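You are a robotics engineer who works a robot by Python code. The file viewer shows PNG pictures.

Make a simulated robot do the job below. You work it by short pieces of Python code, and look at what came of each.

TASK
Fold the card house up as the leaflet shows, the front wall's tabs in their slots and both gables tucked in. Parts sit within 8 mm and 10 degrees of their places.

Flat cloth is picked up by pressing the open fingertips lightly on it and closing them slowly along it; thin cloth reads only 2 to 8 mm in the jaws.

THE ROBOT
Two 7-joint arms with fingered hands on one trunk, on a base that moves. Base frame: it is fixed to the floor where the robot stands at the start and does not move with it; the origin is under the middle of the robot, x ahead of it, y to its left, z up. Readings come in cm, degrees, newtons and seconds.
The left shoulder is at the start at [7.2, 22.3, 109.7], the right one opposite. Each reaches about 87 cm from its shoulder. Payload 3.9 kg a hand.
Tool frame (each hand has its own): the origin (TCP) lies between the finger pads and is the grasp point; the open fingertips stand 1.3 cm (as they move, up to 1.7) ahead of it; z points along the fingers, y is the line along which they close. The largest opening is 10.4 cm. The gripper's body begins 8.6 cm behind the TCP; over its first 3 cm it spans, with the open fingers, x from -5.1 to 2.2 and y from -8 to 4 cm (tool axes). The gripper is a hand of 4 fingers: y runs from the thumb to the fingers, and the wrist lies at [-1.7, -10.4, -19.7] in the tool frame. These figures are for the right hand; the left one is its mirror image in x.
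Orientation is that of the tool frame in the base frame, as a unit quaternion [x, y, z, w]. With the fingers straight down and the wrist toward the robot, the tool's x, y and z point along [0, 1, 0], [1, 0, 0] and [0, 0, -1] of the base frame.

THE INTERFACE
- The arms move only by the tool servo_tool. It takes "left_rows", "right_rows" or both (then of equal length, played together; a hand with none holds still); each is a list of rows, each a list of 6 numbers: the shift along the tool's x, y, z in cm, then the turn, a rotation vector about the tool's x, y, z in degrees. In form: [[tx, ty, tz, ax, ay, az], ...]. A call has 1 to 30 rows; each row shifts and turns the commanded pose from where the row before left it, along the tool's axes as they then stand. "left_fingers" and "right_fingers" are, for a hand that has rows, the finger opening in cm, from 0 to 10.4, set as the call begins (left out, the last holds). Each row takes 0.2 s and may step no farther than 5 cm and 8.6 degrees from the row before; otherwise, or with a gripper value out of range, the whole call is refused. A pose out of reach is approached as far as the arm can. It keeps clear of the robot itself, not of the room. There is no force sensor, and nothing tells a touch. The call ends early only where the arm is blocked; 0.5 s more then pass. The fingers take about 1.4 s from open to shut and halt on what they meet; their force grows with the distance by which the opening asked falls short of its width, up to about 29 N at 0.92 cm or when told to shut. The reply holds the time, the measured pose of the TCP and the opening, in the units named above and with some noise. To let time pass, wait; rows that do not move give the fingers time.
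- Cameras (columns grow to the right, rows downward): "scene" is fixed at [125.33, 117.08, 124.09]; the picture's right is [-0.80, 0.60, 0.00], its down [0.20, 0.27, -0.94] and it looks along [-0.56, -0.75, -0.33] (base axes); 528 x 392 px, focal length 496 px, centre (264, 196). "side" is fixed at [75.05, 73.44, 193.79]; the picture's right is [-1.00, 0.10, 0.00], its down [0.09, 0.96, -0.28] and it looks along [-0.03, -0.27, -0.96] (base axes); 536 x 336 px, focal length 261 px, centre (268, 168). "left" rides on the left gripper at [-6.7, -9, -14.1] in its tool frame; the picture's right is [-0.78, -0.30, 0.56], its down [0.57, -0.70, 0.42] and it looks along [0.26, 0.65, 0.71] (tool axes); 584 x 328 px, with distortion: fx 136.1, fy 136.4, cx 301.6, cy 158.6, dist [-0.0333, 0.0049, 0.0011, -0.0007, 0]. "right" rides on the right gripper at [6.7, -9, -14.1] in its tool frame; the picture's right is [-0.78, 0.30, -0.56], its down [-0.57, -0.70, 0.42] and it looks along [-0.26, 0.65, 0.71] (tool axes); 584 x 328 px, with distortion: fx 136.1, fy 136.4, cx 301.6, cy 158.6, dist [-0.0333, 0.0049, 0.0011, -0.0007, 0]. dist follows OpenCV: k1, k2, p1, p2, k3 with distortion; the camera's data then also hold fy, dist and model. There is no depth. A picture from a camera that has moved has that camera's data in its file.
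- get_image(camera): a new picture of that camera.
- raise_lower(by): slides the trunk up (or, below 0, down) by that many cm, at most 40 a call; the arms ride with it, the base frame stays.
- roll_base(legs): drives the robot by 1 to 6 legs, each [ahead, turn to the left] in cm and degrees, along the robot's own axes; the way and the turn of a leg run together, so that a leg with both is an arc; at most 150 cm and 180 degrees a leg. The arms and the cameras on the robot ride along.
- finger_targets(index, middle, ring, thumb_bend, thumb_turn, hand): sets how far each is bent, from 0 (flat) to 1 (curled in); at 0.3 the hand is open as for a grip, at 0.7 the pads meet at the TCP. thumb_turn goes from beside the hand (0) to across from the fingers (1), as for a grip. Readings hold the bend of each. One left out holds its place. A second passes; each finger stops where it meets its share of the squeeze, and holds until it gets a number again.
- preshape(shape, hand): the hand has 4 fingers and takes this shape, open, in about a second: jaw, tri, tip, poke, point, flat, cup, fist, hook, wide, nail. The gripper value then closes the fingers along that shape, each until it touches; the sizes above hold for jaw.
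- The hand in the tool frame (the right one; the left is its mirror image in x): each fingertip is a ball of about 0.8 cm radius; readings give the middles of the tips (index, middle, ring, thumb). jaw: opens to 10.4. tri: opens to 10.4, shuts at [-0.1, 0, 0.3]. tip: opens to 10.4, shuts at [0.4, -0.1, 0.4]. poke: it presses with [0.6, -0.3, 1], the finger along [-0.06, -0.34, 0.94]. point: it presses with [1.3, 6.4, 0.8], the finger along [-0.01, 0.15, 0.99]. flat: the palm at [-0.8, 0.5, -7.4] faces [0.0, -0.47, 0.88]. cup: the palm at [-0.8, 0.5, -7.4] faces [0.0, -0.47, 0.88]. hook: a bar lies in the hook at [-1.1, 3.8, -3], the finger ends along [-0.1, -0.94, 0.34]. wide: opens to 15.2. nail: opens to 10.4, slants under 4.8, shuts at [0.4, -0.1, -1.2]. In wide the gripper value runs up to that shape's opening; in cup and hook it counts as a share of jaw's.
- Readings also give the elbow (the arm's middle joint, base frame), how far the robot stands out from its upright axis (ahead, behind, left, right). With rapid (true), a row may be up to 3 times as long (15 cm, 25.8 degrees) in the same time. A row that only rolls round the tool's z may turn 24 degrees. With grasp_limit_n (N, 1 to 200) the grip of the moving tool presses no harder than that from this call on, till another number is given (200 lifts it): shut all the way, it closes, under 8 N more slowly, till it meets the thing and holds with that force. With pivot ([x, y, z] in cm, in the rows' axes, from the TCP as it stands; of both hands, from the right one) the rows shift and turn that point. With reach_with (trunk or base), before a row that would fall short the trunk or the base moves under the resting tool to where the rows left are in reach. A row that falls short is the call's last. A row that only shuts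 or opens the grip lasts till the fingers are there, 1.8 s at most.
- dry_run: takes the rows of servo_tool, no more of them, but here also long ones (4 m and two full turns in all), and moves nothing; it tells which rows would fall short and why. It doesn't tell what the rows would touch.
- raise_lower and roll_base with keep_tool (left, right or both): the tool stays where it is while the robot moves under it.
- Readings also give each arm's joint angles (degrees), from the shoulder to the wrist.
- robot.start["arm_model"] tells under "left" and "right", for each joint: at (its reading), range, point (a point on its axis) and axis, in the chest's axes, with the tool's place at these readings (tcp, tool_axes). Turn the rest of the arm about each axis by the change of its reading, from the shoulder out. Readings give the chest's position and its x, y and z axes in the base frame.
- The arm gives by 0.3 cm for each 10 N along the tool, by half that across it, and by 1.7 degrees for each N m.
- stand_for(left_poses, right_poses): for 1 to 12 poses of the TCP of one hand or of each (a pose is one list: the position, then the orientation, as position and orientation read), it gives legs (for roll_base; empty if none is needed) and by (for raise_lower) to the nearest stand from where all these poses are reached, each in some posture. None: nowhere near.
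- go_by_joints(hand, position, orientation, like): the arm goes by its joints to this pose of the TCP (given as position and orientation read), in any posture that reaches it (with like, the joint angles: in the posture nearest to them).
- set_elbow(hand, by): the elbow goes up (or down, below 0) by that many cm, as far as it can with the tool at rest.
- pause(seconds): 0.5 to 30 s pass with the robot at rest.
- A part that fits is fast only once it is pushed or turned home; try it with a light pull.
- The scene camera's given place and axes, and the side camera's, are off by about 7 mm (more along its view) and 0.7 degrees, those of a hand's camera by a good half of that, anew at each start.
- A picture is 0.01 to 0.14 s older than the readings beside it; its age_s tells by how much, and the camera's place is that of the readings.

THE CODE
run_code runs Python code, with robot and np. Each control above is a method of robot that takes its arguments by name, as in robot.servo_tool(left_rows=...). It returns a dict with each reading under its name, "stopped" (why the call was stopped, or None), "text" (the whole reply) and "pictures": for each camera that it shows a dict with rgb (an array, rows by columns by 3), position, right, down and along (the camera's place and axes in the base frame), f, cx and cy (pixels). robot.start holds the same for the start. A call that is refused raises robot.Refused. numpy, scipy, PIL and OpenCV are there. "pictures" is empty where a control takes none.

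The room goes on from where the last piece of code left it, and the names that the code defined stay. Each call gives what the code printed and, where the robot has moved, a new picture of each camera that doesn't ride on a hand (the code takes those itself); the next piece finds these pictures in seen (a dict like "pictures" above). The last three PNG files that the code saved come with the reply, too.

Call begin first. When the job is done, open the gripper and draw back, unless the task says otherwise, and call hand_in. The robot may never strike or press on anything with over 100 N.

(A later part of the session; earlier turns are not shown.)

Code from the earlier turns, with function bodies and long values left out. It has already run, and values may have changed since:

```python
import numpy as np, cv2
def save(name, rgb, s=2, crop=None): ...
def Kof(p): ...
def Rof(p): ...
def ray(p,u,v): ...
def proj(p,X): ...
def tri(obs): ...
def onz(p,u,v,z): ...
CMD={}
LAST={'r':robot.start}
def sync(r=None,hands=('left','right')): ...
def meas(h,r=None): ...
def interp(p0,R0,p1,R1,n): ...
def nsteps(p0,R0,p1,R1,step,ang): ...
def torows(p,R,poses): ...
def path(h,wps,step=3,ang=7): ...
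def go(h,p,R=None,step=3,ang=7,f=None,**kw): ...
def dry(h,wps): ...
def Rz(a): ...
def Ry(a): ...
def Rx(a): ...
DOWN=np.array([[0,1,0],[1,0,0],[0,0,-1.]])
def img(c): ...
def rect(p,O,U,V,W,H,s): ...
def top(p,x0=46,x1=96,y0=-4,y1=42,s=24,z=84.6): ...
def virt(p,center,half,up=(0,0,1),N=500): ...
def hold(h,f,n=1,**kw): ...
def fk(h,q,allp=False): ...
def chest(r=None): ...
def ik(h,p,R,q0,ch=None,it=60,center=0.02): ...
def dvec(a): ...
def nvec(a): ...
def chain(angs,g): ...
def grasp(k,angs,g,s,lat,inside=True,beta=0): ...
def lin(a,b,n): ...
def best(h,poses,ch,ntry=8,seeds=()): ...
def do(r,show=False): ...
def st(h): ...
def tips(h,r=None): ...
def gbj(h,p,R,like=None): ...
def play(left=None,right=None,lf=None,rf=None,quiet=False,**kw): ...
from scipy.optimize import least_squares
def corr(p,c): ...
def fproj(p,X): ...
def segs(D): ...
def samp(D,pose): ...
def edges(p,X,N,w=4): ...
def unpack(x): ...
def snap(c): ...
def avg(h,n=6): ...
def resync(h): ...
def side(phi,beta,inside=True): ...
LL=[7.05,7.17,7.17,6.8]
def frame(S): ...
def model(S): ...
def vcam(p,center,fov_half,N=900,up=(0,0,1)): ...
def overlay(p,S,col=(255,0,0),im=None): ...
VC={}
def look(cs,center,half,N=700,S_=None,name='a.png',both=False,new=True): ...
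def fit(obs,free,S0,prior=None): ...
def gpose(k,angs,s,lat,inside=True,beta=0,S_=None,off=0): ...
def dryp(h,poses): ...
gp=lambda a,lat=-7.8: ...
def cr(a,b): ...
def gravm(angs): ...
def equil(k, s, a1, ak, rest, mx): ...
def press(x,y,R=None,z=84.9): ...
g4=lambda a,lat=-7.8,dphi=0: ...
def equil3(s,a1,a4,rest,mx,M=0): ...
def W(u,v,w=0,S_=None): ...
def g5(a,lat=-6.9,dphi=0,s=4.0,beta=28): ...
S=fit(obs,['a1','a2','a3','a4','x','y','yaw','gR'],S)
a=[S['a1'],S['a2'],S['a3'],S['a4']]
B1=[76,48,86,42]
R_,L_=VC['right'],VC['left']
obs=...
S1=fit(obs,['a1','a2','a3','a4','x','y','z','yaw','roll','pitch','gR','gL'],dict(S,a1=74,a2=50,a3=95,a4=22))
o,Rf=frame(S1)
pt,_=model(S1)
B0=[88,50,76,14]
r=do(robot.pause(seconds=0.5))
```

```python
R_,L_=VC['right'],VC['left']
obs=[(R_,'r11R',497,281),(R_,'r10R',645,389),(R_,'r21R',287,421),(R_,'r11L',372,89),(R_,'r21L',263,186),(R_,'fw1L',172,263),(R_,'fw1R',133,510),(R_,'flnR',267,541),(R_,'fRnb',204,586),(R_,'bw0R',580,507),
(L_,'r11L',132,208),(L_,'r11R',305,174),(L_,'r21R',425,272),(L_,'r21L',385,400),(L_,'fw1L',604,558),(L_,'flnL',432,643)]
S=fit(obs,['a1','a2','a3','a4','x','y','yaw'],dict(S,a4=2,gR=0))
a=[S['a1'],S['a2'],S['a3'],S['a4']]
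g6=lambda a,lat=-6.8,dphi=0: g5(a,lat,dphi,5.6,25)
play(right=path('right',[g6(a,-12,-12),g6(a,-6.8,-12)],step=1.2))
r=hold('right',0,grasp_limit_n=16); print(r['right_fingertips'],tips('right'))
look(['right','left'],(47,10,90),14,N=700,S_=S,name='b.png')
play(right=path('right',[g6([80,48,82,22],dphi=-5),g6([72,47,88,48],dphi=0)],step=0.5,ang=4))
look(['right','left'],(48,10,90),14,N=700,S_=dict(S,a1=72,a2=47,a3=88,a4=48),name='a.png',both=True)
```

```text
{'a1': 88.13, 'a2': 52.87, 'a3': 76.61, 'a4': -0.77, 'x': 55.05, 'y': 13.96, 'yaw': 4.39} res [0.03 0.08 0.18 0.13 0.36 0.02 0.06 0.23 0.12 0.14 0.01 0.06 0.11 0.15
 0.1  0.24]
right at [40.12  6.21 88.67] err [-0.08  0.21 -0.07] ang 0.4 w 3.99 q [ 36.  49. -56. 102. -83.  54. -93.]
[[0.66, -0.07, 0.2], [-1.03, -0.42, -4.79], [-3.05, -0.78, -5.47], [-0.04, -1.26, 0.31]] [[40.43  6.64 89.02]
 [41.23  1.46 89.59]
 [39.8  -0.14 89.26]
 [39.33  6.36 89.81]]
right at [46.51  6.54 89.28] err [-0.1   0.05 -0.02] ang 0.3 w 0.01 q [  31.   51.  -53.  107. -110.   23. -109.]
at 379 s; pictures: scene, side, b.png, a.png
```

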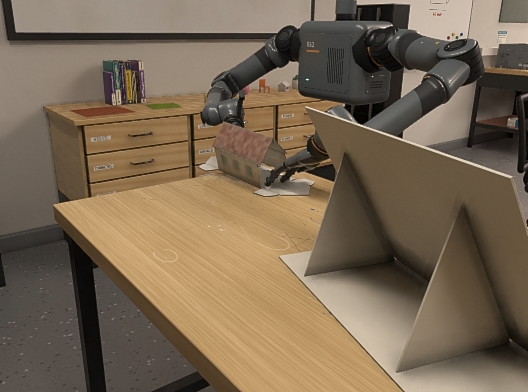

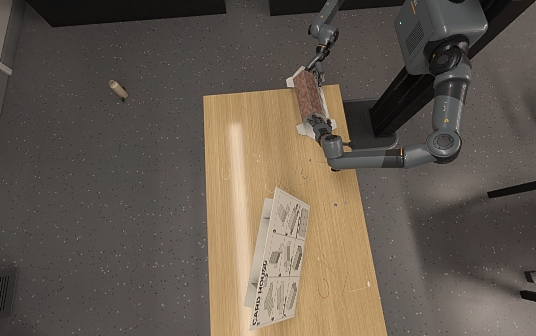

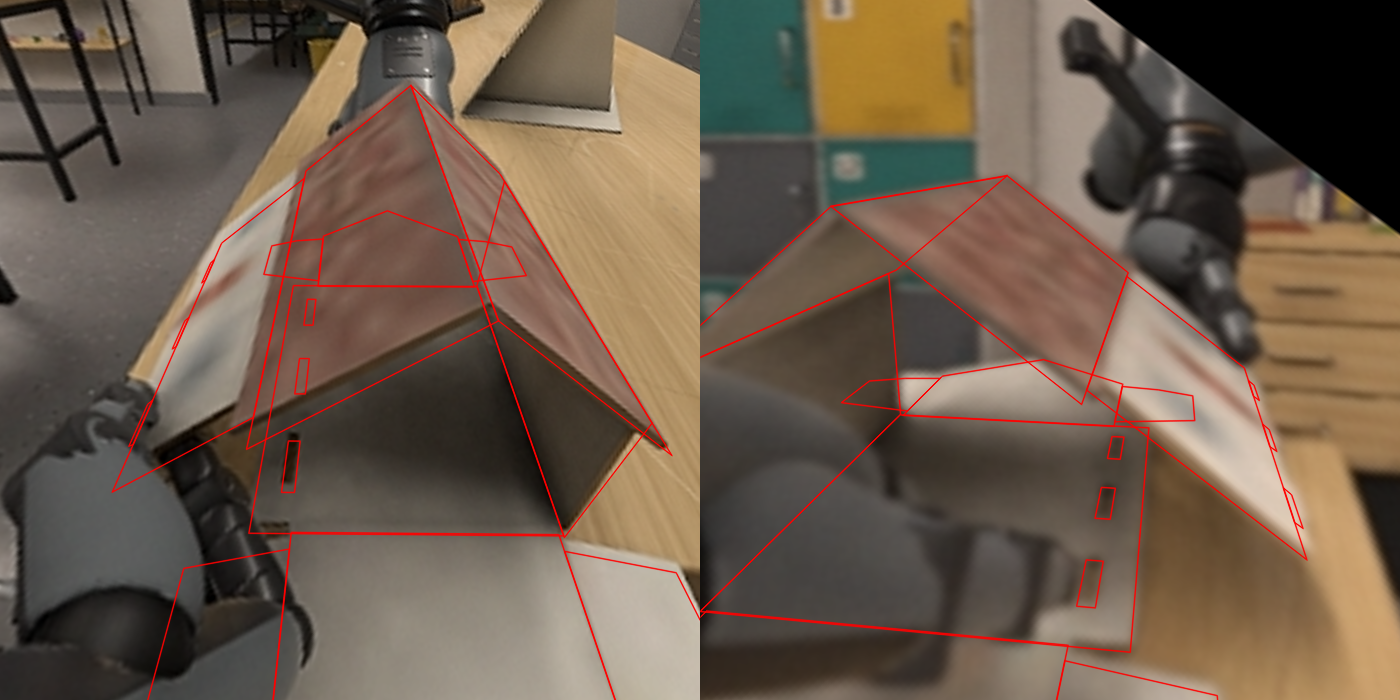

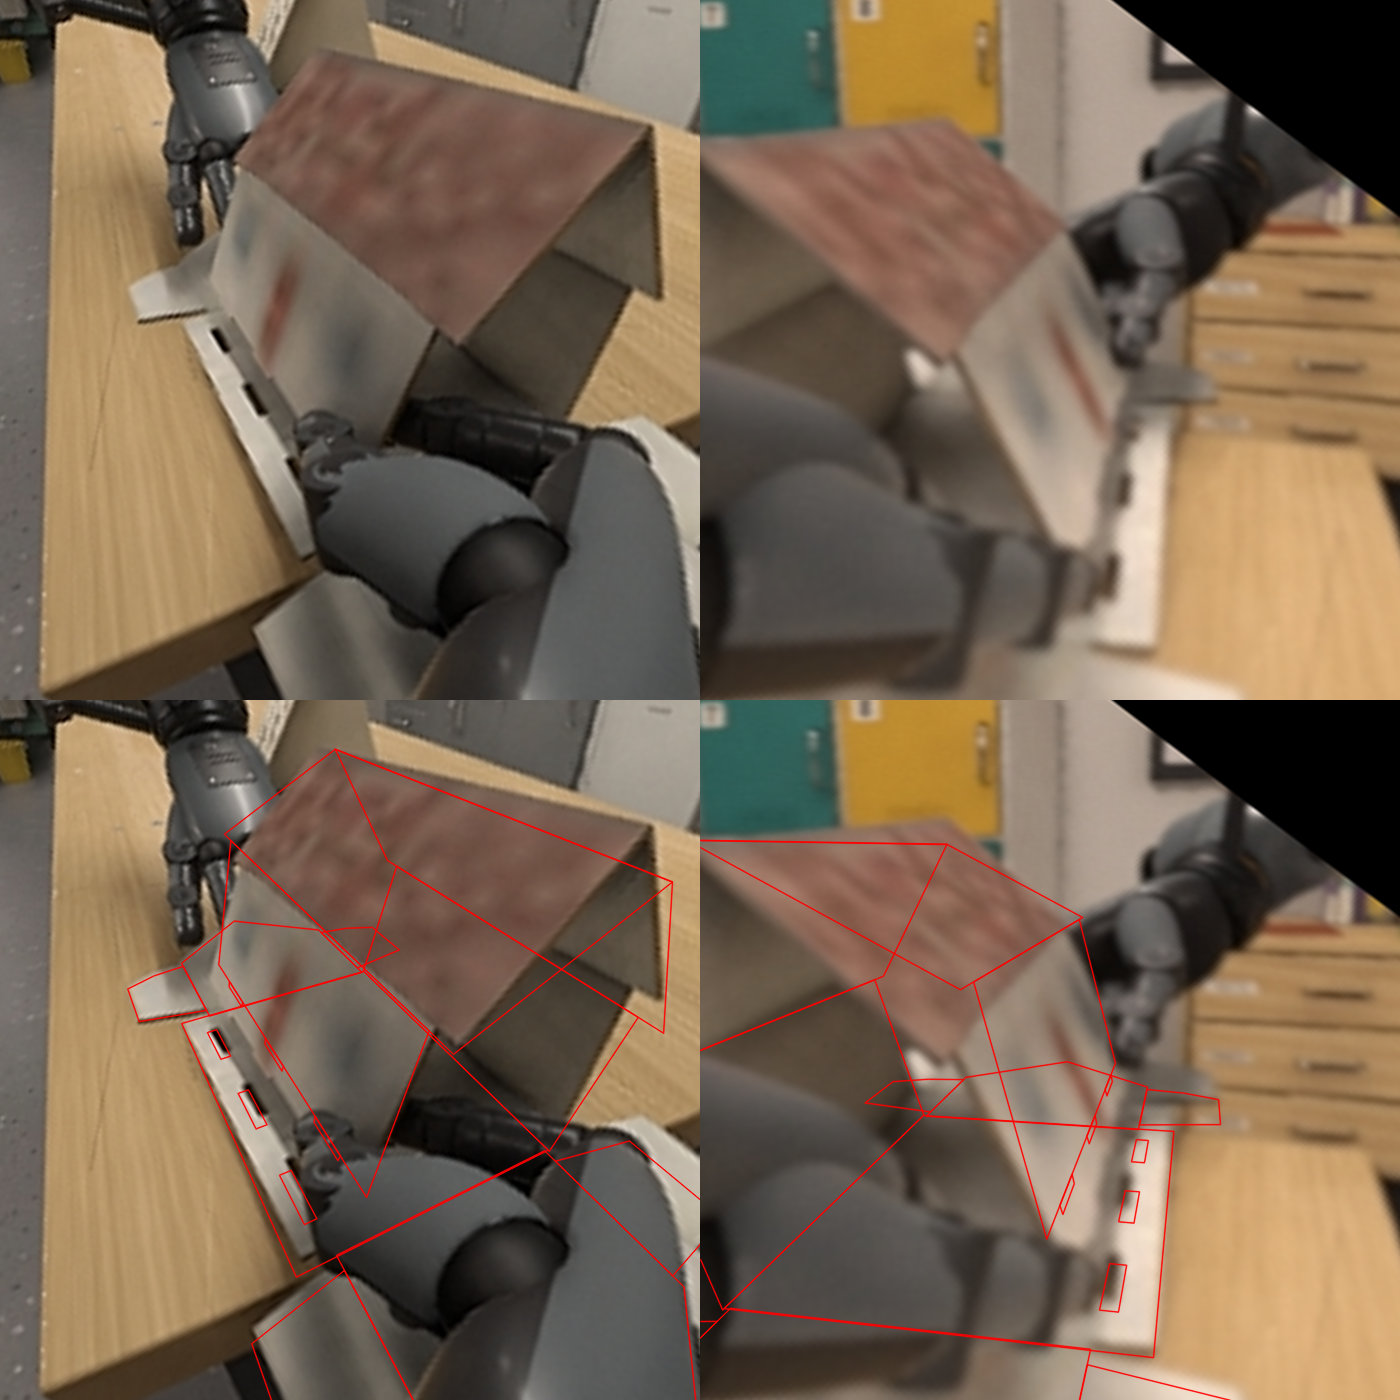

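```python
R_,L_=VC['right'],VC['left']
obs=[(R_,'r11R',650,125),(R_,'r10R',662,298),(R_,'r21R',457,345),(R_,'r11L',322,48),(R_,'r21L',236,158),(R_,'fw1L',209,284),(R_,'flnL',184,322),(R_,'flnR',302,556),(R_,'fLnb',138,321),(R_,'fRnb',253,625),
(L_,'r11R',247,119),(L_,'r21R',368,228),(L_,'r21L',240,364),(L_,'flnL',457,648),(L_,'flnR',472,412)]
S1=fit(obs,['a1','a2','a3','a4','x','y','z','yaw','roll','pitch','gR','gL'],dict(S,a1=74,a2=50,a3=95,a4=22))
def rel(X,S_): o,Rf=frame(S_); return (np.array(X)-o)@Rf
print(LAST['r']['right_fingertips'],rel(tips('right'),S1),rel(tips('left'),S1)); pt,_=model(S1); print([rel(pt[k],S1) for k in['fw0R','fw1R']])
```

```text
{'a1': 74.61, 'a2': 46.7, 'a3': 100.06, 'a4': 23.01, 'x': 55.16, 'y': 14.04, 'z': 85.6, 'yaw': 4.87, 'roll': -3.44, 'pitch': 0.04, 'gR': 4.1, 'gL': 3.1} res [0.13 0.02 0.07 0.17 0.12 0.12 0.12 0.17 0.06 0.02 0.03 0.1  0.14 0.2
 0.19]
[[0.7, 0.33, 0.46], [-1.06, -0.28, -5.72], [-3.06, -0.48, -6.4], [0.14, -1.11, 0.27]] [[ -8.82  -6.26   3.65]
 [ -9.17 -12.66   4.39]
 [ -9.76 -14.03   2.89]
 [-10.33  -6.66   3.58]] [[ -7.7    8.51   0.9 ]
 [ -5.06   7.11   0.94]
 [ -2.42   8.52   0.88]
 [-10.27  11.46   4.27]]
[array([-7.24, -8.57,  8.18]), array([-10.18,  -8.57,   2.05])]
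at 379 s; pictures: none, as the robot has not moved
```

```python
S.update(x=55.16,y=14.04,yaw=4.87)
def pinchc(h='right'):
    ft=np.array(LAST['r'][h+'_fingertips']); return (ft[0]+ft[3])/2
pc=pinchc(); p,R=CMD['right']; c0=rel(p+R@pc,S); print('pinch rel',c0)
hold('right',0,grasp_limit_n=9)
def wallpose(u,w,phi,beta,v=None):
    o,Rf=frame(S); R=Rf@side(phi,beta,False); return W(u,c0[1] if v is None else v,w)-R@pc,R
play(right=path('right',[wallpose(-9.5,2.5,240,38)],step=0.3,ang=3))
print(rel(tips('right'),S))
look(['right','left'],W(-10.5,0,2),9,N=700,S_=dict(S,a1=79,a2=49,a3=98,a4=22),name='a.png',both=True)
```

```text
pinch rel [-9.48 -6.28  4.59]
right at [46.48  6.42 87.33] err [-0.08 -0.03  0.09] ang 0.2 w 0.01 q [  42.   48.  -57.  100. -102.   44. -108.]
[[ -9.01  -6.06   2.54]
 [ -8.18 -12.01   4.77]
 [ -8.77 -13.85   3.93]
 [-10.51  -6.63   2.68]]
at 382 s; pictures: scene, side, a.png
```

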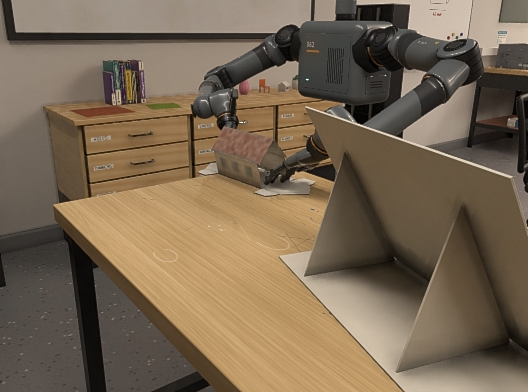

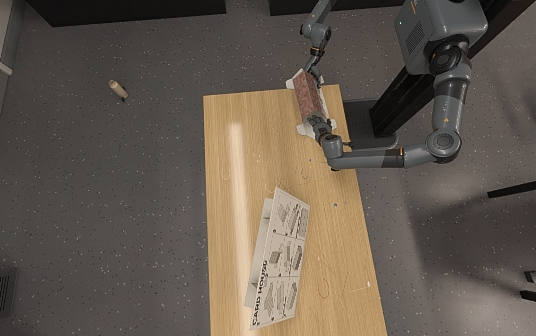

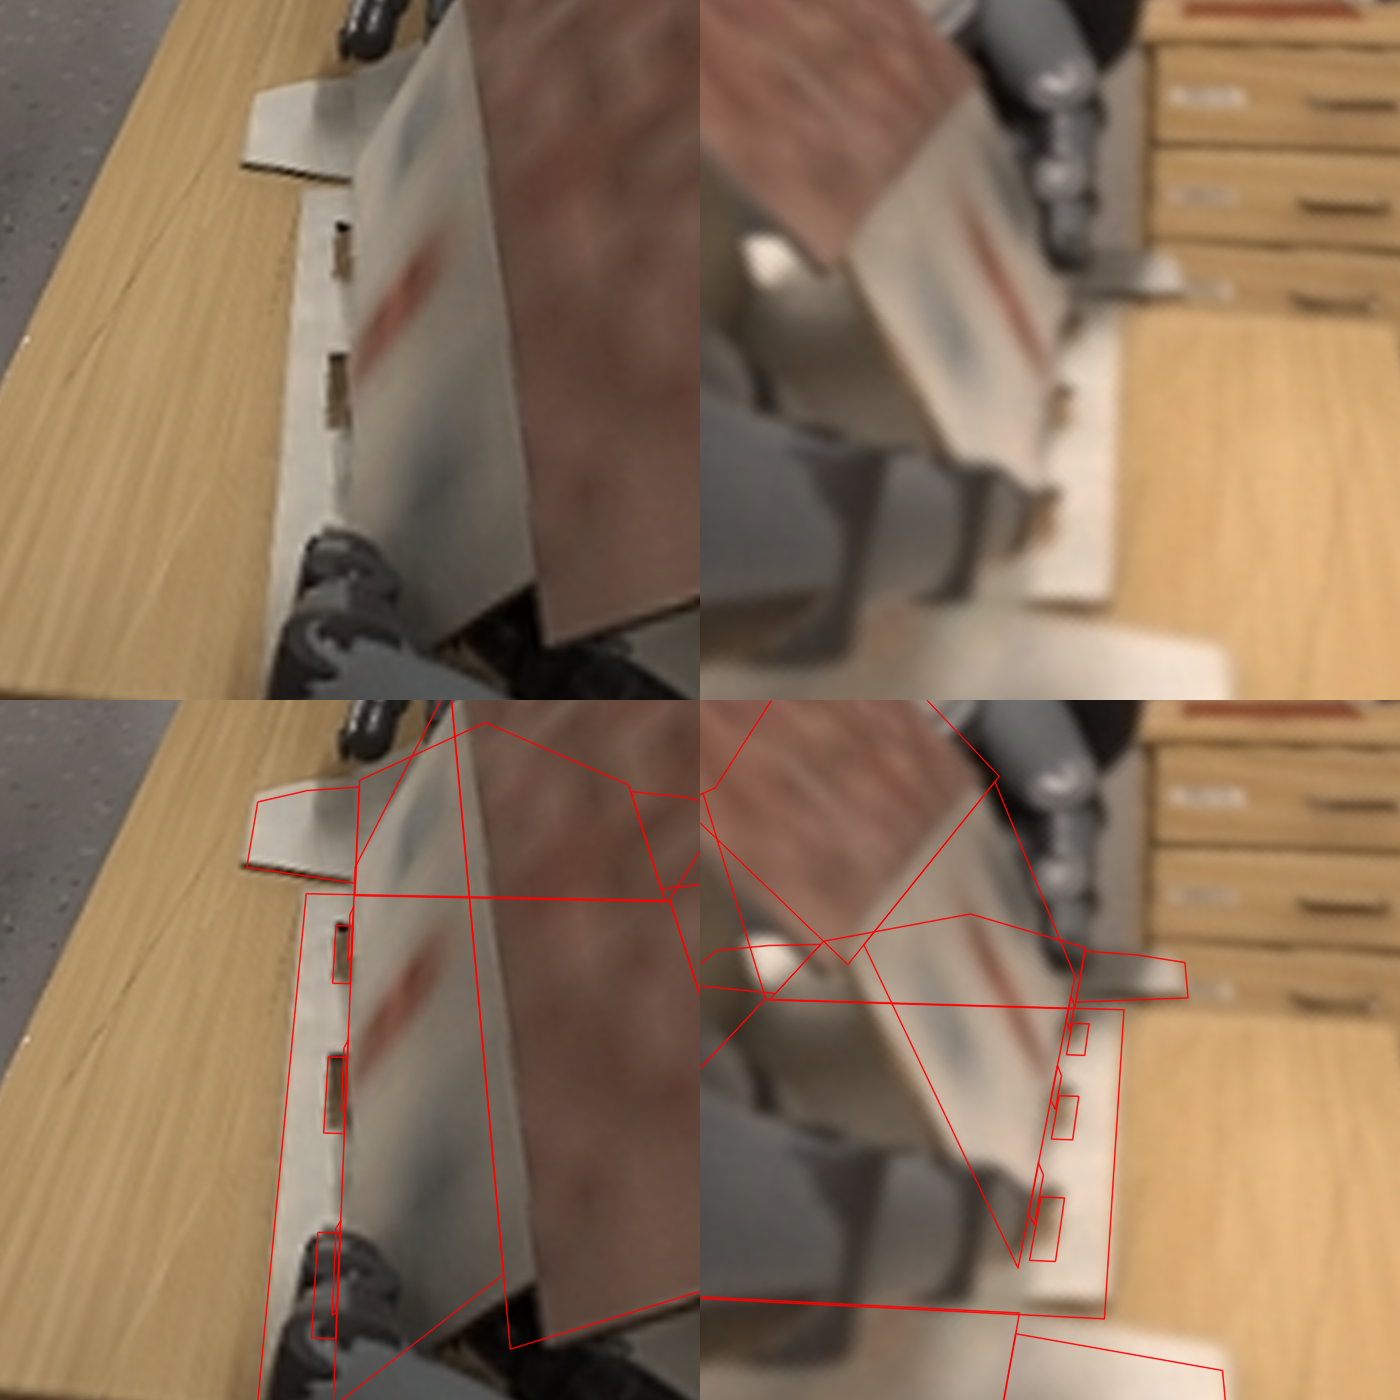

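```python
play(right=path('right',[wallpose(-9.45,1.75,240,38)],step=0.2,ang=3))
print(rel(tips('right'),S))
look(['right','left'],W(-10.5,0,1),8,N=700,name='a.png')
play(right=path('right',[wallpose(-10.0,1.5,240,38)],step=0.12,ang=3))
print(rel(tips('right'),S))
look(['right','left'],W(-10.5,0,1),8,N=700,name='b.png')
```

```text
right at [46.48  6.53 86.85] err [-0.13  0.07  0.36] ang 0.6 w 0.01 q [  42.   48.  -58.  100. -102.   44. -108.]
[[ -9.    -5.95   2.06]
 [ -8.19 -11.9    4.31]
 [ -8.82 -13.73   3.58]
 [-10.5   -6.52   2.19]]
right at [46.28  6.51 86.8 ] err [0.22 0.1  0.56] ang 0.9 w 0.01 q [  42.   48.  -58.  100. -103.   43. -108.]
[[ -9.21  -5.96   2.01]
 [ -8.4  -11.9    4.26]
 [ -8.99 -13.73   3.37]
 [-10.57  -6.47   2.17]]
at 385 s; pictures: scene, side, a.png, b.png
```

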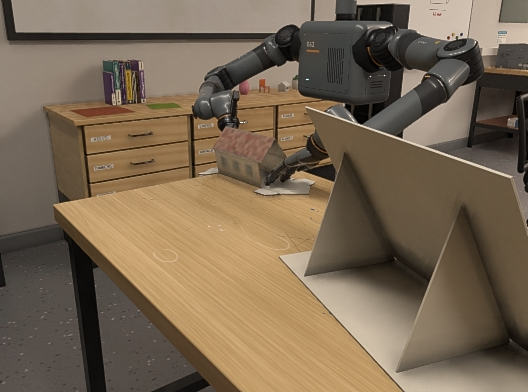

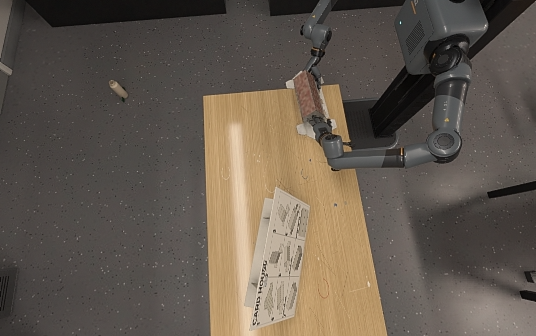

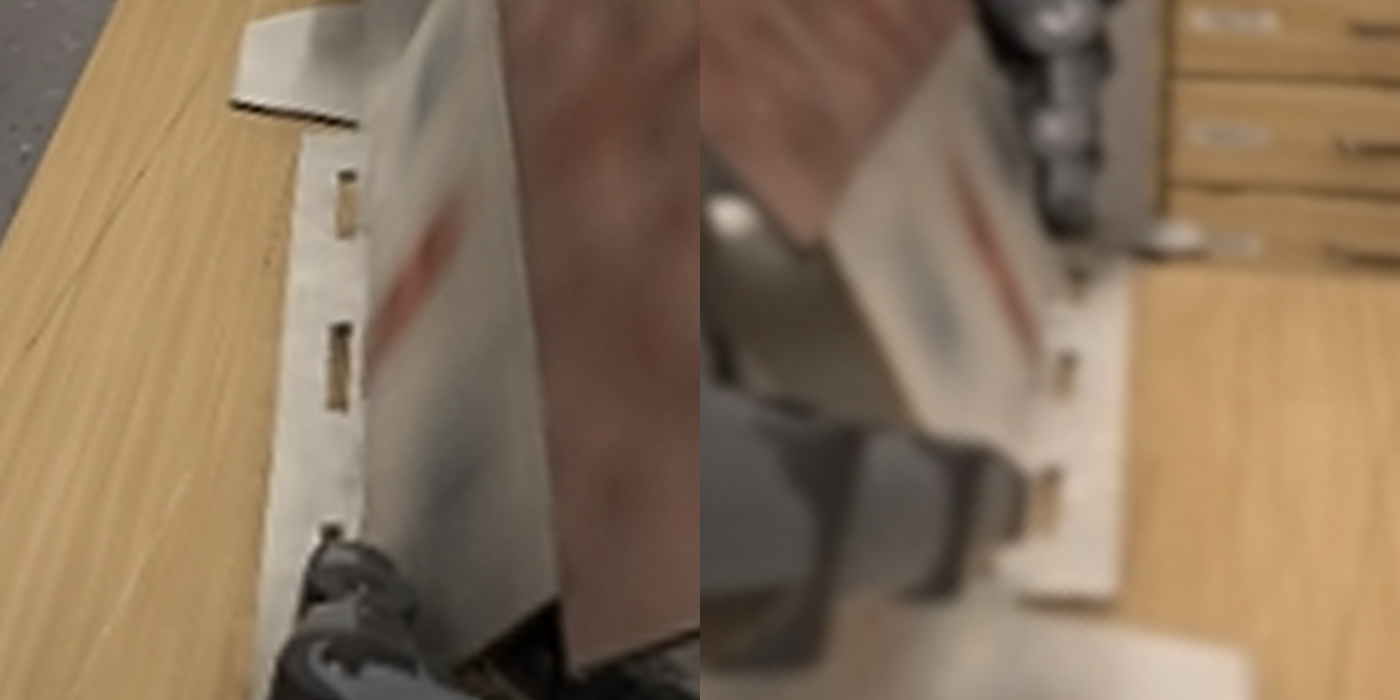

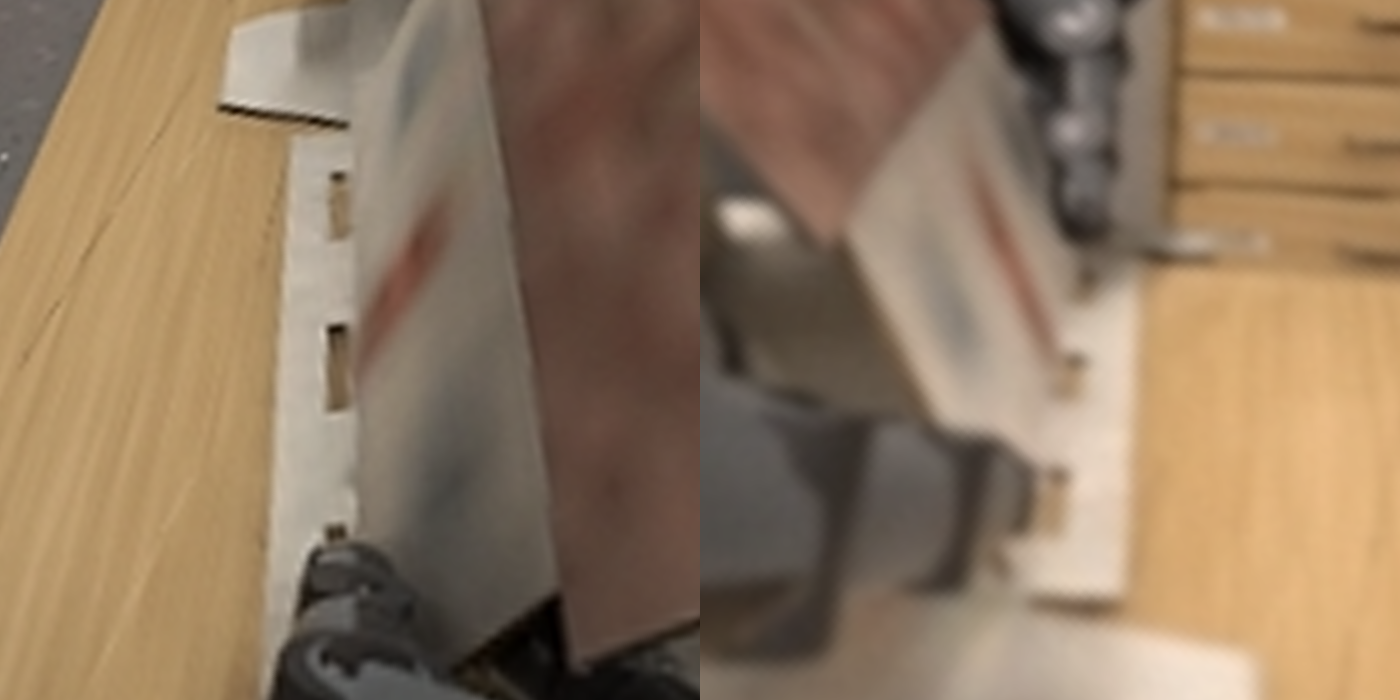

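```python
play(right=path('right',[wallpose(-9.75,2.15,240,38)],step=0.2,ang=3))
play(right=path('right',[wallpose(-10.3,2.05,240,38)],step=0.12,ang=3))
print(rel(tips('right'),S))
look(['right','left'],W(-10.5,0,1),8,N=700,name='b.png')
```

```text
right at [46.22  6.42 87.1 ] err [-0.09 -0.01  0.21] ang 0.4 w 0.01 q [  42.   48.  -58.  100. -102.   44. -108.]
right at [45.78  6.38 87.09] err [ 0.02 -0.    0.3 ] ang 0.7 w 0.01 q [  42.   49.  -58.  101. -103.   43. -107.]
[[ -9.72  -6.04   2.3 ]
 [ -8.89 -11.98   4.55]
 [ -9.49 -13.82   3.66]
 [-11.06  -6.58   2.43]]
at 387 s; pictures: scene, side, b.png
```

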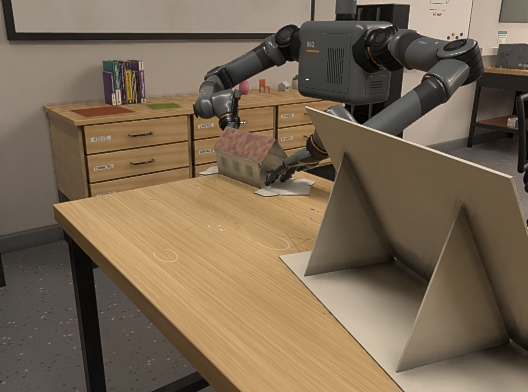

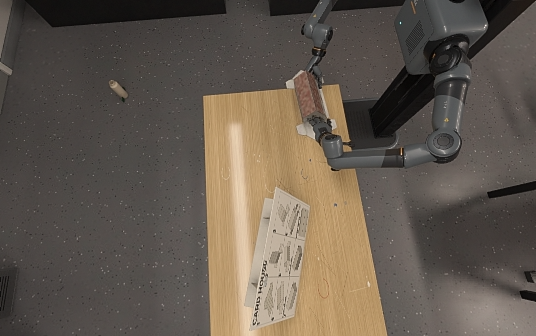

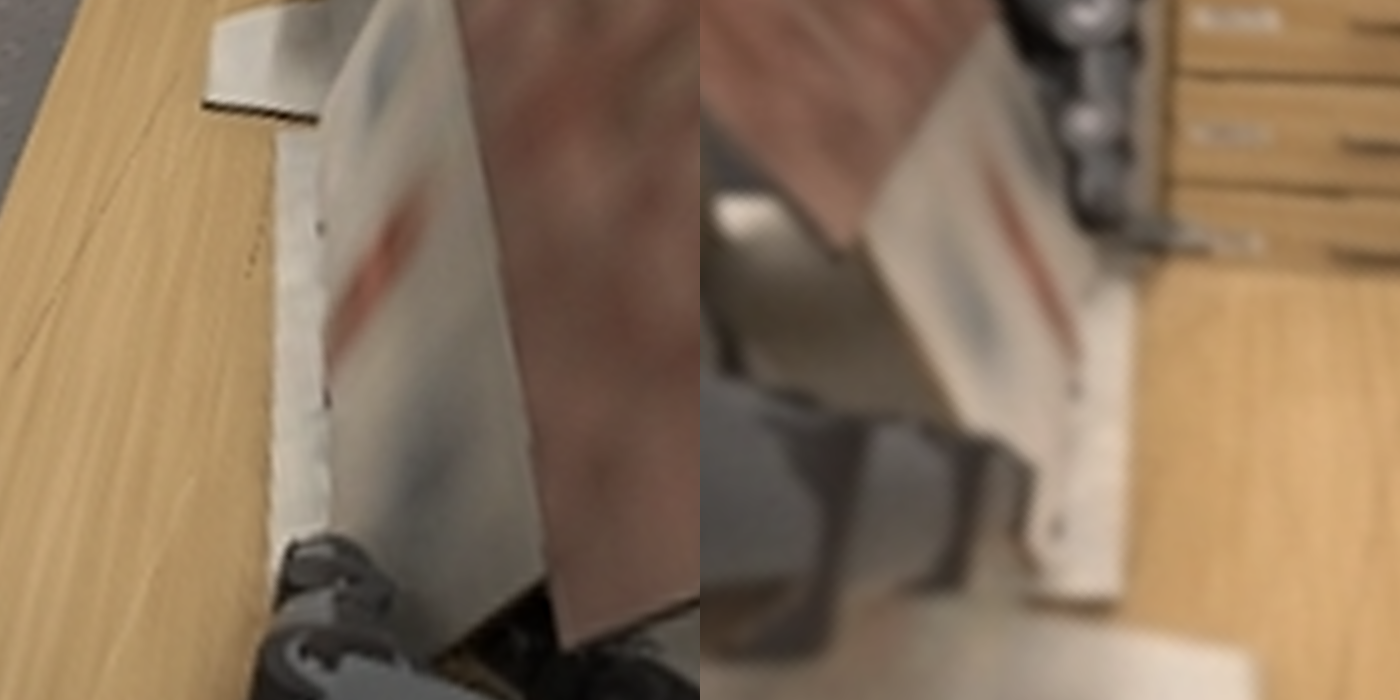

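```python
def avgc(h,pc,n=8):
    p,R=avg(h,n); return rel(p+R@pc,S)
print(avgc('right',pc))
play(right=path('right',[wallpose(-10.3,1.7,240,38)],step=0.12,ang=3)); print(avgc('right',pc))
play(right=path('right',[wallpose(-10.3,1.35,240,38)],step=0.12,ang=3)); print(avgc('right',pc))
print(LAST['r']['right_fingertips'])
look(['right','left'],W(-10.5,0,1),8,N=700,name='b.png')
look(['right','left'],(48,12,90),14,N=700,name='a.png')
```

```text
[-10.3   -6.31   2.34]
right at [45.72  6.49 86.88] err [-0.04  0.11  0.44] ang 0.7 w 0.01 q [  42.   49.  -58.  101. -103.   43. -108.]
[-10.35  -6.18   2.12]
right at [45.76  6.41 86.54] err [-0.    0.03  0.45] ang 0.9 w 0.01 q [  42.   49.  -58.  101. -103.   43. -108.]
[-10.31  -6.27   1.77]
[[0.76, 0.13, 0.41], [-1.06, -0.28, -5.72], [-3.01, -0.47, -6.67], [0.02, -1.18, 0.29]]
at 402 s; pictures: scene, side, b.png, a.png
```

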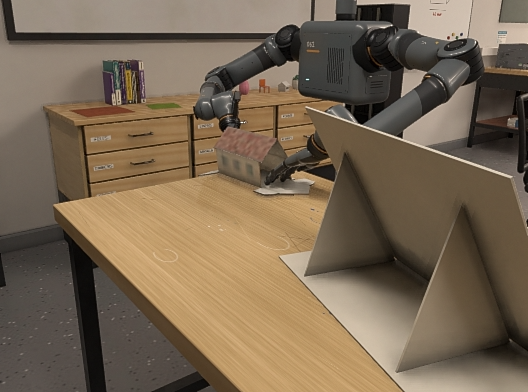

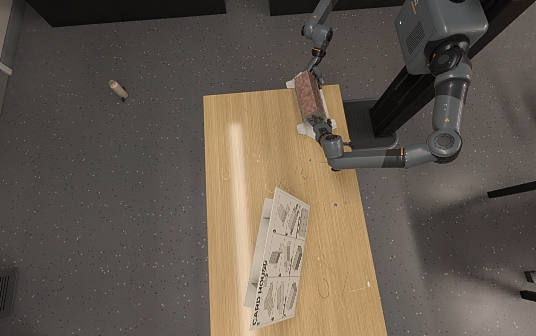

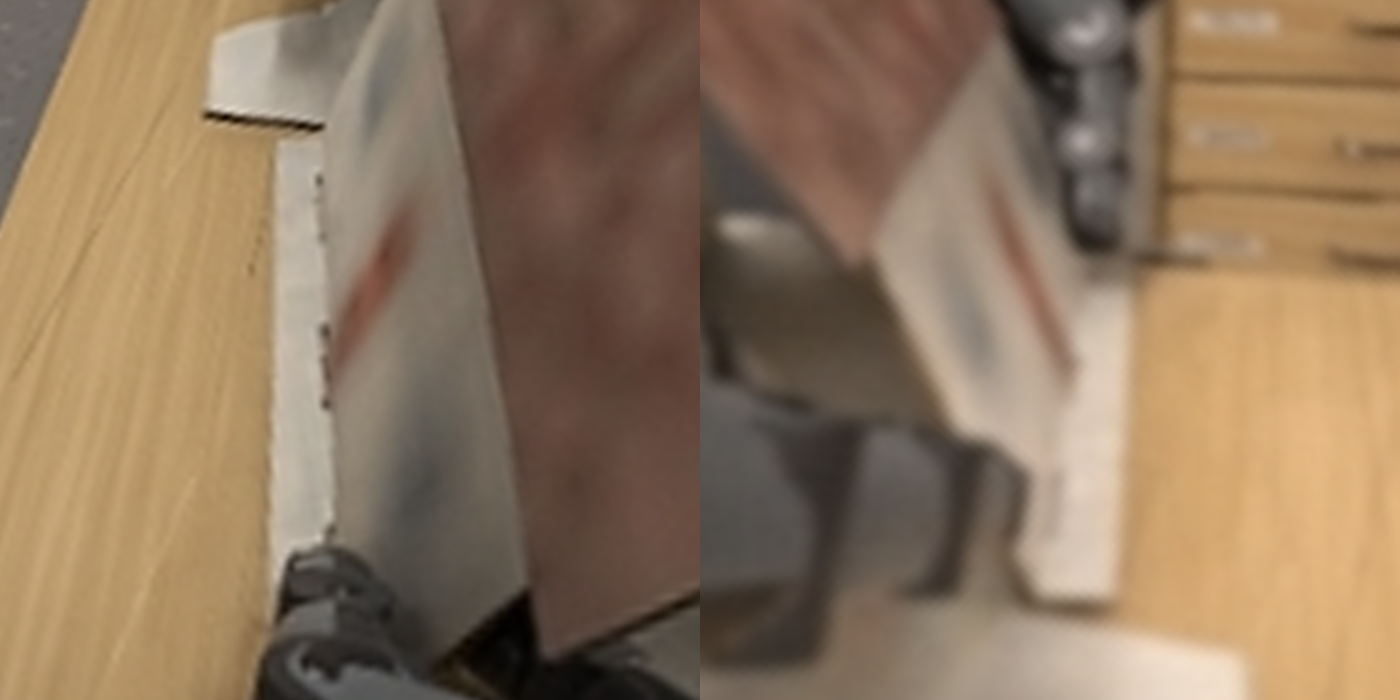

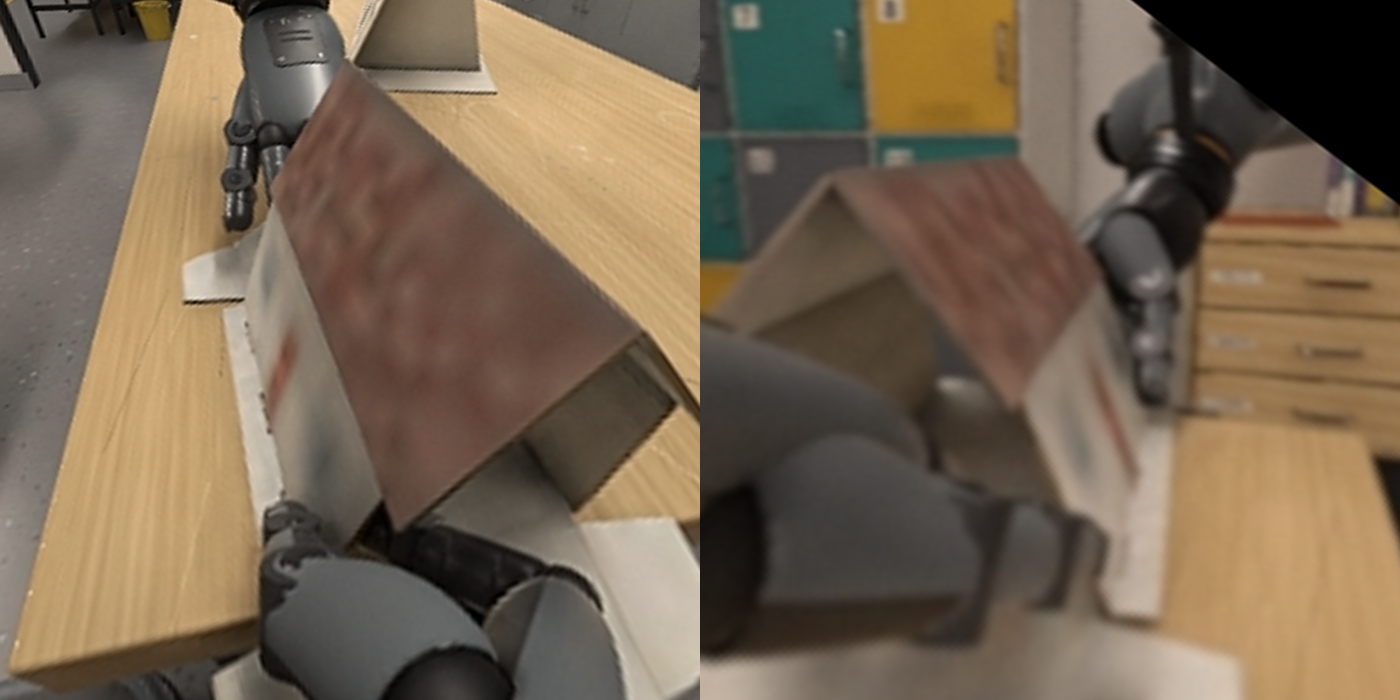

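```python
hold('right',1.8); do(robot.pause(seconds=0.5))
p,R=CMD['right']
play(right=path('right',[(p+[0.1,-1.5,0.8],R),(p+[0.6,-5,3],R),(p+[1,-9,5],R)],step=0.8))
go('right',(48,-6,94),Rz(5)@side(250,10,False))
look(['right','left'],W(-6,-2,5),13,N=700,S_=dict(S,a1=82,a2=52,a3=95,a4=21),name='a.png',both=True)
```

```text
right at [46.68 -2.56 90.96] err [-0.08  0.06 -0.13] ang 0.4 w 1.71 q [  36.   63.  -50.  106.  -87.   46. -122.]
right at [47.93 -5.8  94.1 ] err [-0.07  0.2   0.1 ] ang 0.5 w 1.71 q [   6.   57.  -31.  108.  -63.   29. -152.]
at 409 s; pictures: scene, side, a.png
```

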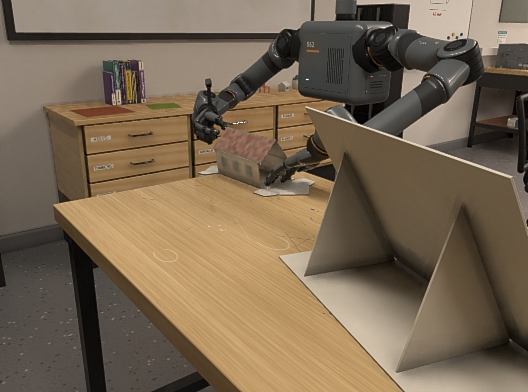

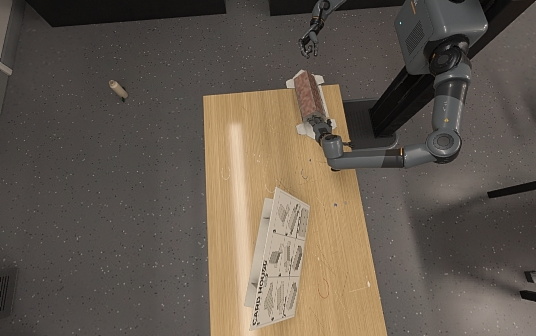

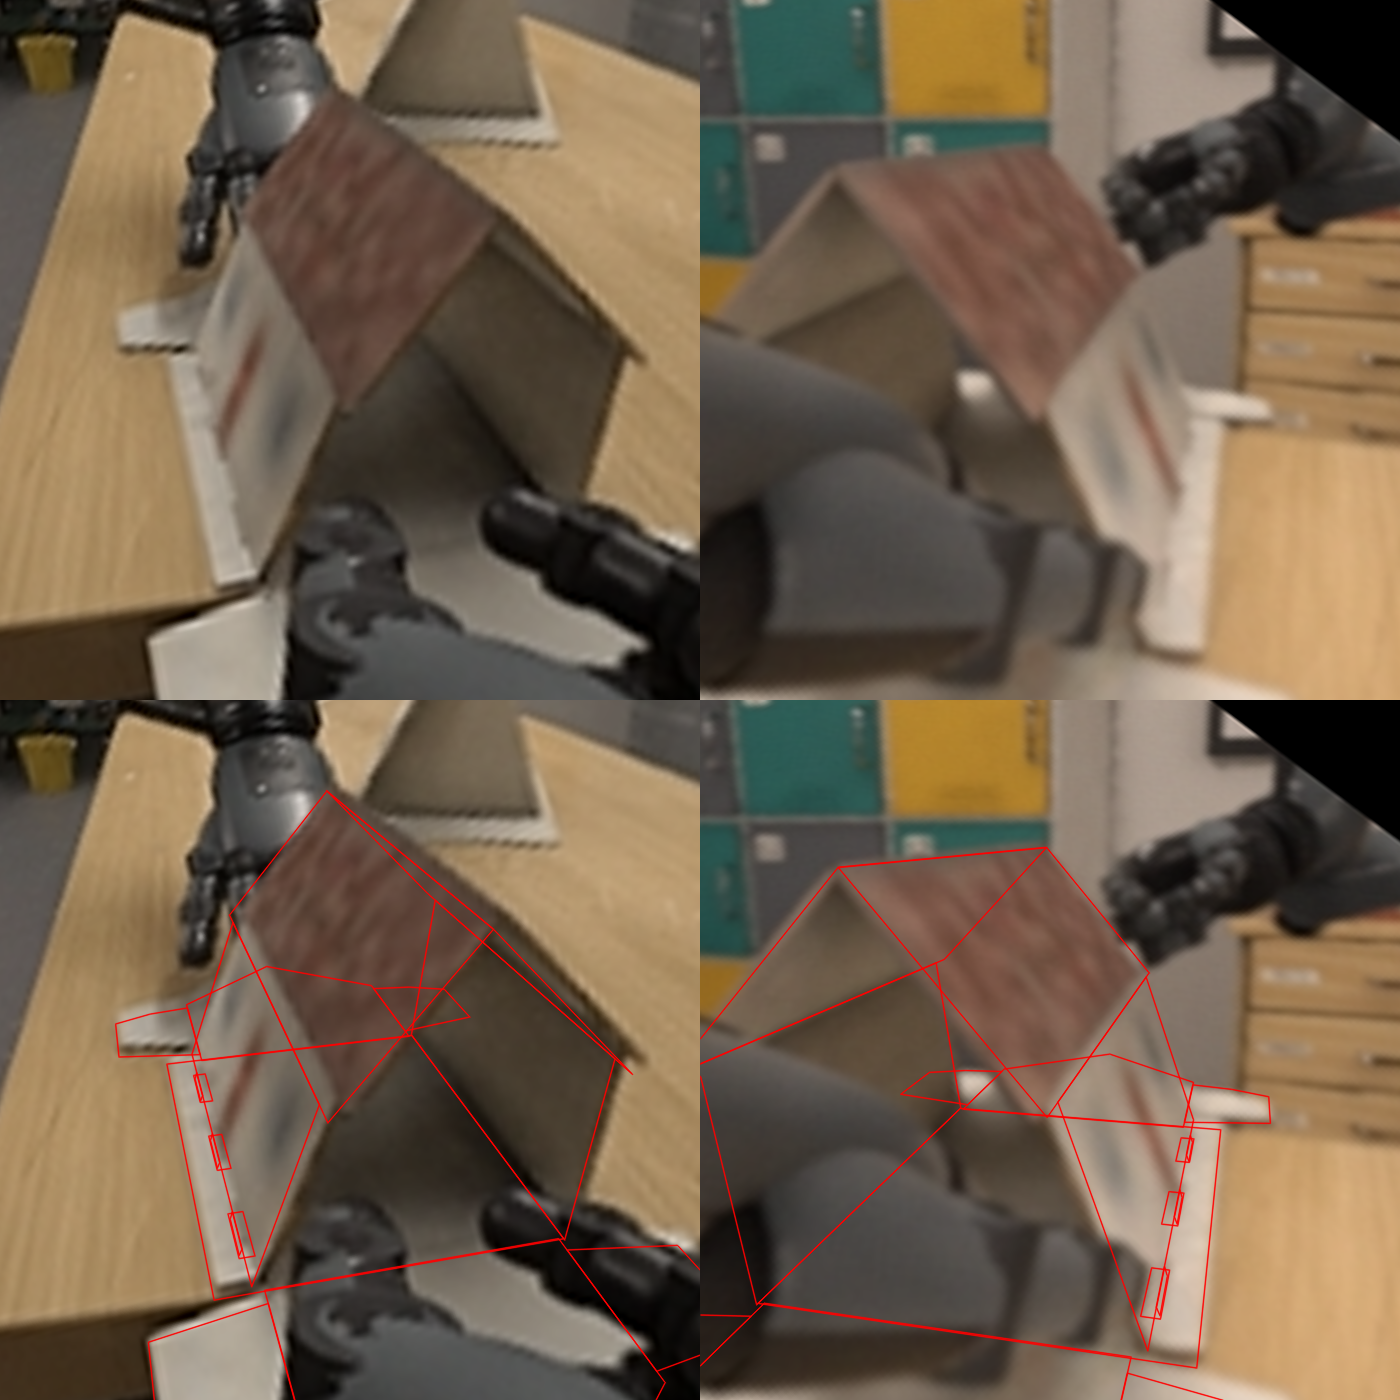

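```python
R_,L_=VC['right'],VC['left']
obs=[(R_,'r11R',495,219),(R_,'r10R',647,361),(R_,'r21R',346,416),(R_,'r11L',330,92),(R_,'r21L',243,216),(R_,'fw1R',254,579),(R_,'flnL',169,359),(R_,'flnR',219,588),(R_,'fLnb',118,349),(R_,'fRnb',150,637),
(L_,'r11L',135,170),(L_,'r11R',347,146),(L_,'r21R',441,268),(L_,'r21L',338,420),(L_,'flnL',502,655),(L_,'flnR',523,422)]
S=fit(obs,['a1','a2','a3','a4','x','y','yaw','gR'],dict(S,a1=81,a2=53,a3=96,a4=16))
pt,_=model(S); print([rel(pt[k],S) for k in['r11R','fw0R','fw1R']])
go('right',(48,-6,102),step=3)
do(robot.preshape(shape='tri',hand='right'))
RD=Rz(S['yaw'])@DOWN
tgt=W(-4,-1,17)
dryp('right',path('right',[((50,0,104),RD),(tgt,RD),(W(-6.2,-1,10.5),RD)]))
play(right=path('right',[((50,0,104),RD),(tgt,RD)]),rf=2.4); resync('right')
print(LAST['r']['right_fingertips'])
look(['right','left'],W(-6,0,7),13,N=700,S_=S,name='a.png')
```

```text
{'a1': 81.26, 'a2': 51.88, 'a3': 97.37, 'a4': 16.68, 'x': 55.21, 'y': 14.12, 'yaw': 5.01, 'gR': 5.04} res [0.22 0.49 0.23 0.15 0.31 0.14 0.21 0.33 0.34 0.   0.2  0.29 0.26 0.16
 0.37 0.39]
[array([-3.83, -9.65, 12.2 ]), array([-8.39, -8.57,  6.67]), array([-11.03,  -8.57,   0.4 ])]
right at [ 47.84  -5.87 102.02] err [-0.16  0.13  0.02] ang 0.6 w 1.71 q [  12.   67.  -29.  115.  -63.   28. -139.]
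every row is in reach
right at [ 50.81  12.66 102.15] err [-0.5  -0.11  0.12] ang 0.4 w 2.42 q [  89.   28.  -66.   92. -124.   88. -105.]
[[0.85, 1.99, 0.41], [-1.07, 1.98, 0.44], [-3.04, -0.71, -5.46], [-0.05, -2.09, 0.3]]
at 418 s; pictures: scene, side, a.png
```

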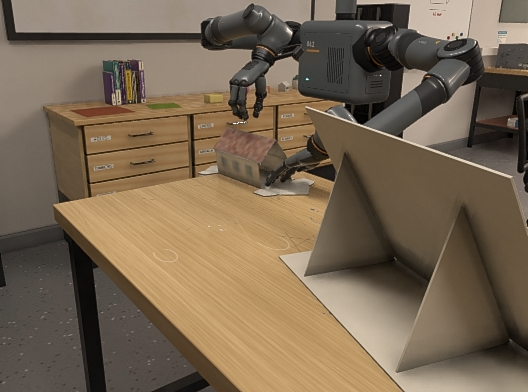

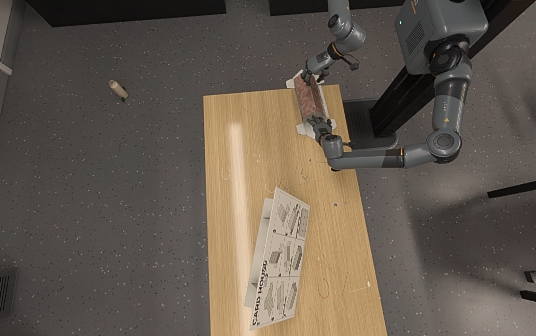

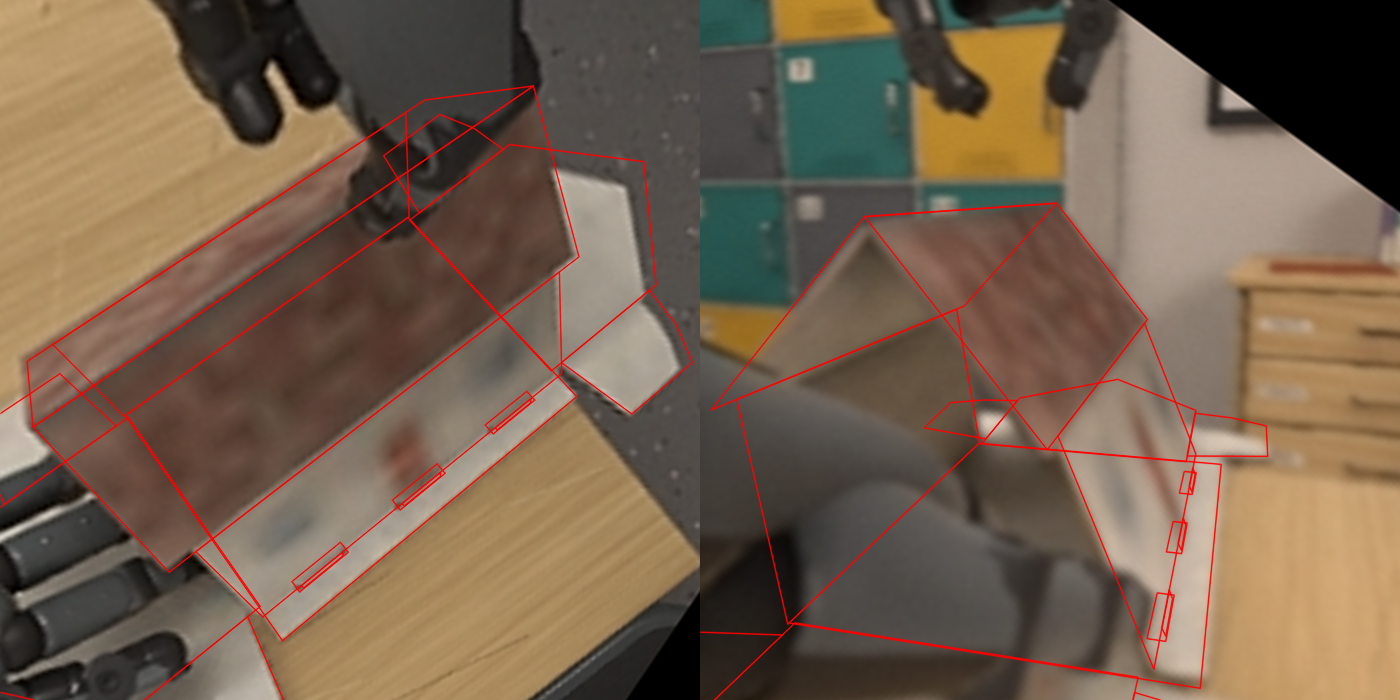

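```python
def closed(a2,a4,tip=(-10.98,0.25)):
    def f(x):
        H,ph=chain([x[0],a2,x[1],a4],dict(x1=0,yc=0,zh=0,L=LL)); return [H[4][0]-tip[0],H[4][2]-tip[1]]
    x=least_squares(f,[88,80]).x; return [x[0],a2,x[1],a4]
def straddle(a,c=2.04,v=-1.0):
    H,ph=chain(a,dict(x1=0,yc=0,zh=0,L=LL)); n1=-nvec(ph[1]); n2=-nvec(ph[2]); Rg=H[2]
    A=np.array([[n1[0],n1[2]],[n2[0],n2[2]]]); b=np.array([0.92-n1[0]*c,0.92+n2[0]*c]); m=np.linalg.solve(A,b)
    return W(Rg[0]+m[0]+0.05,v,Rg[2]+m[1]+0.37),RD
for a2,a4 in [(52,17),(51,35),(50,50),(55,60),(60,70),(62,74)]:
    a=closed(a2,a4); print(np.round(a),rel(straddle(a)[0],S))
p0,_=straddle(closed(52,17))
play(right=path('right',[(p0+[0,0,1.2],RD)],step=1)); play(right=path('right',[(p0,RD)],step=0.3))
look(['right','left'],W(-6,0,7),13,N=700,name='b.png')
play(right=[straddle(closed(*q)) for q in lin([52,17],[50,50],12)[1:]])
a=closed(50,50)
look(['right','left'],W(-6,0,7),13,N=700,S_=dict(S,a1=a[0],a2=a[1],a3=a[2],a4=a[3]),name='a.png',both=True)
```

```text
[82. 52. 97. 17.] [-3.79 -1.   11.6 ]
[85. 51. 88. 35.] [-4.56 -1.   11.64]
[90. 50. 80. 50.] [-5.44 -1.   11.52]
[90. 55. 71. 60.] [-5.76 -1.   11.24]
[90. 60. 61. 70.] [-6.1  -1.   10.87]
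[90. 62. 58. 74.] [-6.24 -1.   10.7 ]
right at [51.91 12.93 97.76] err [ 0.39  0.14 -0.07] ang 0.3 w 2.42 q [  86.   26.  -69.   90. -127.   84. -103.]
right at [51.85 12.99 96.71] err [0.33 0.2  0.08] ang 0.3 w 2.49 q [  85.   26.  -70.   90. -128.   83. -103.]
right at [50.37 12.83 96.77] err [0.49 0.18 0.22] ang 0.5 w 2.35 q [  85.   26.  -70.   94. -128.   85. -100.]
at 424 s; pictures: scene, side, b.png, a.png
```

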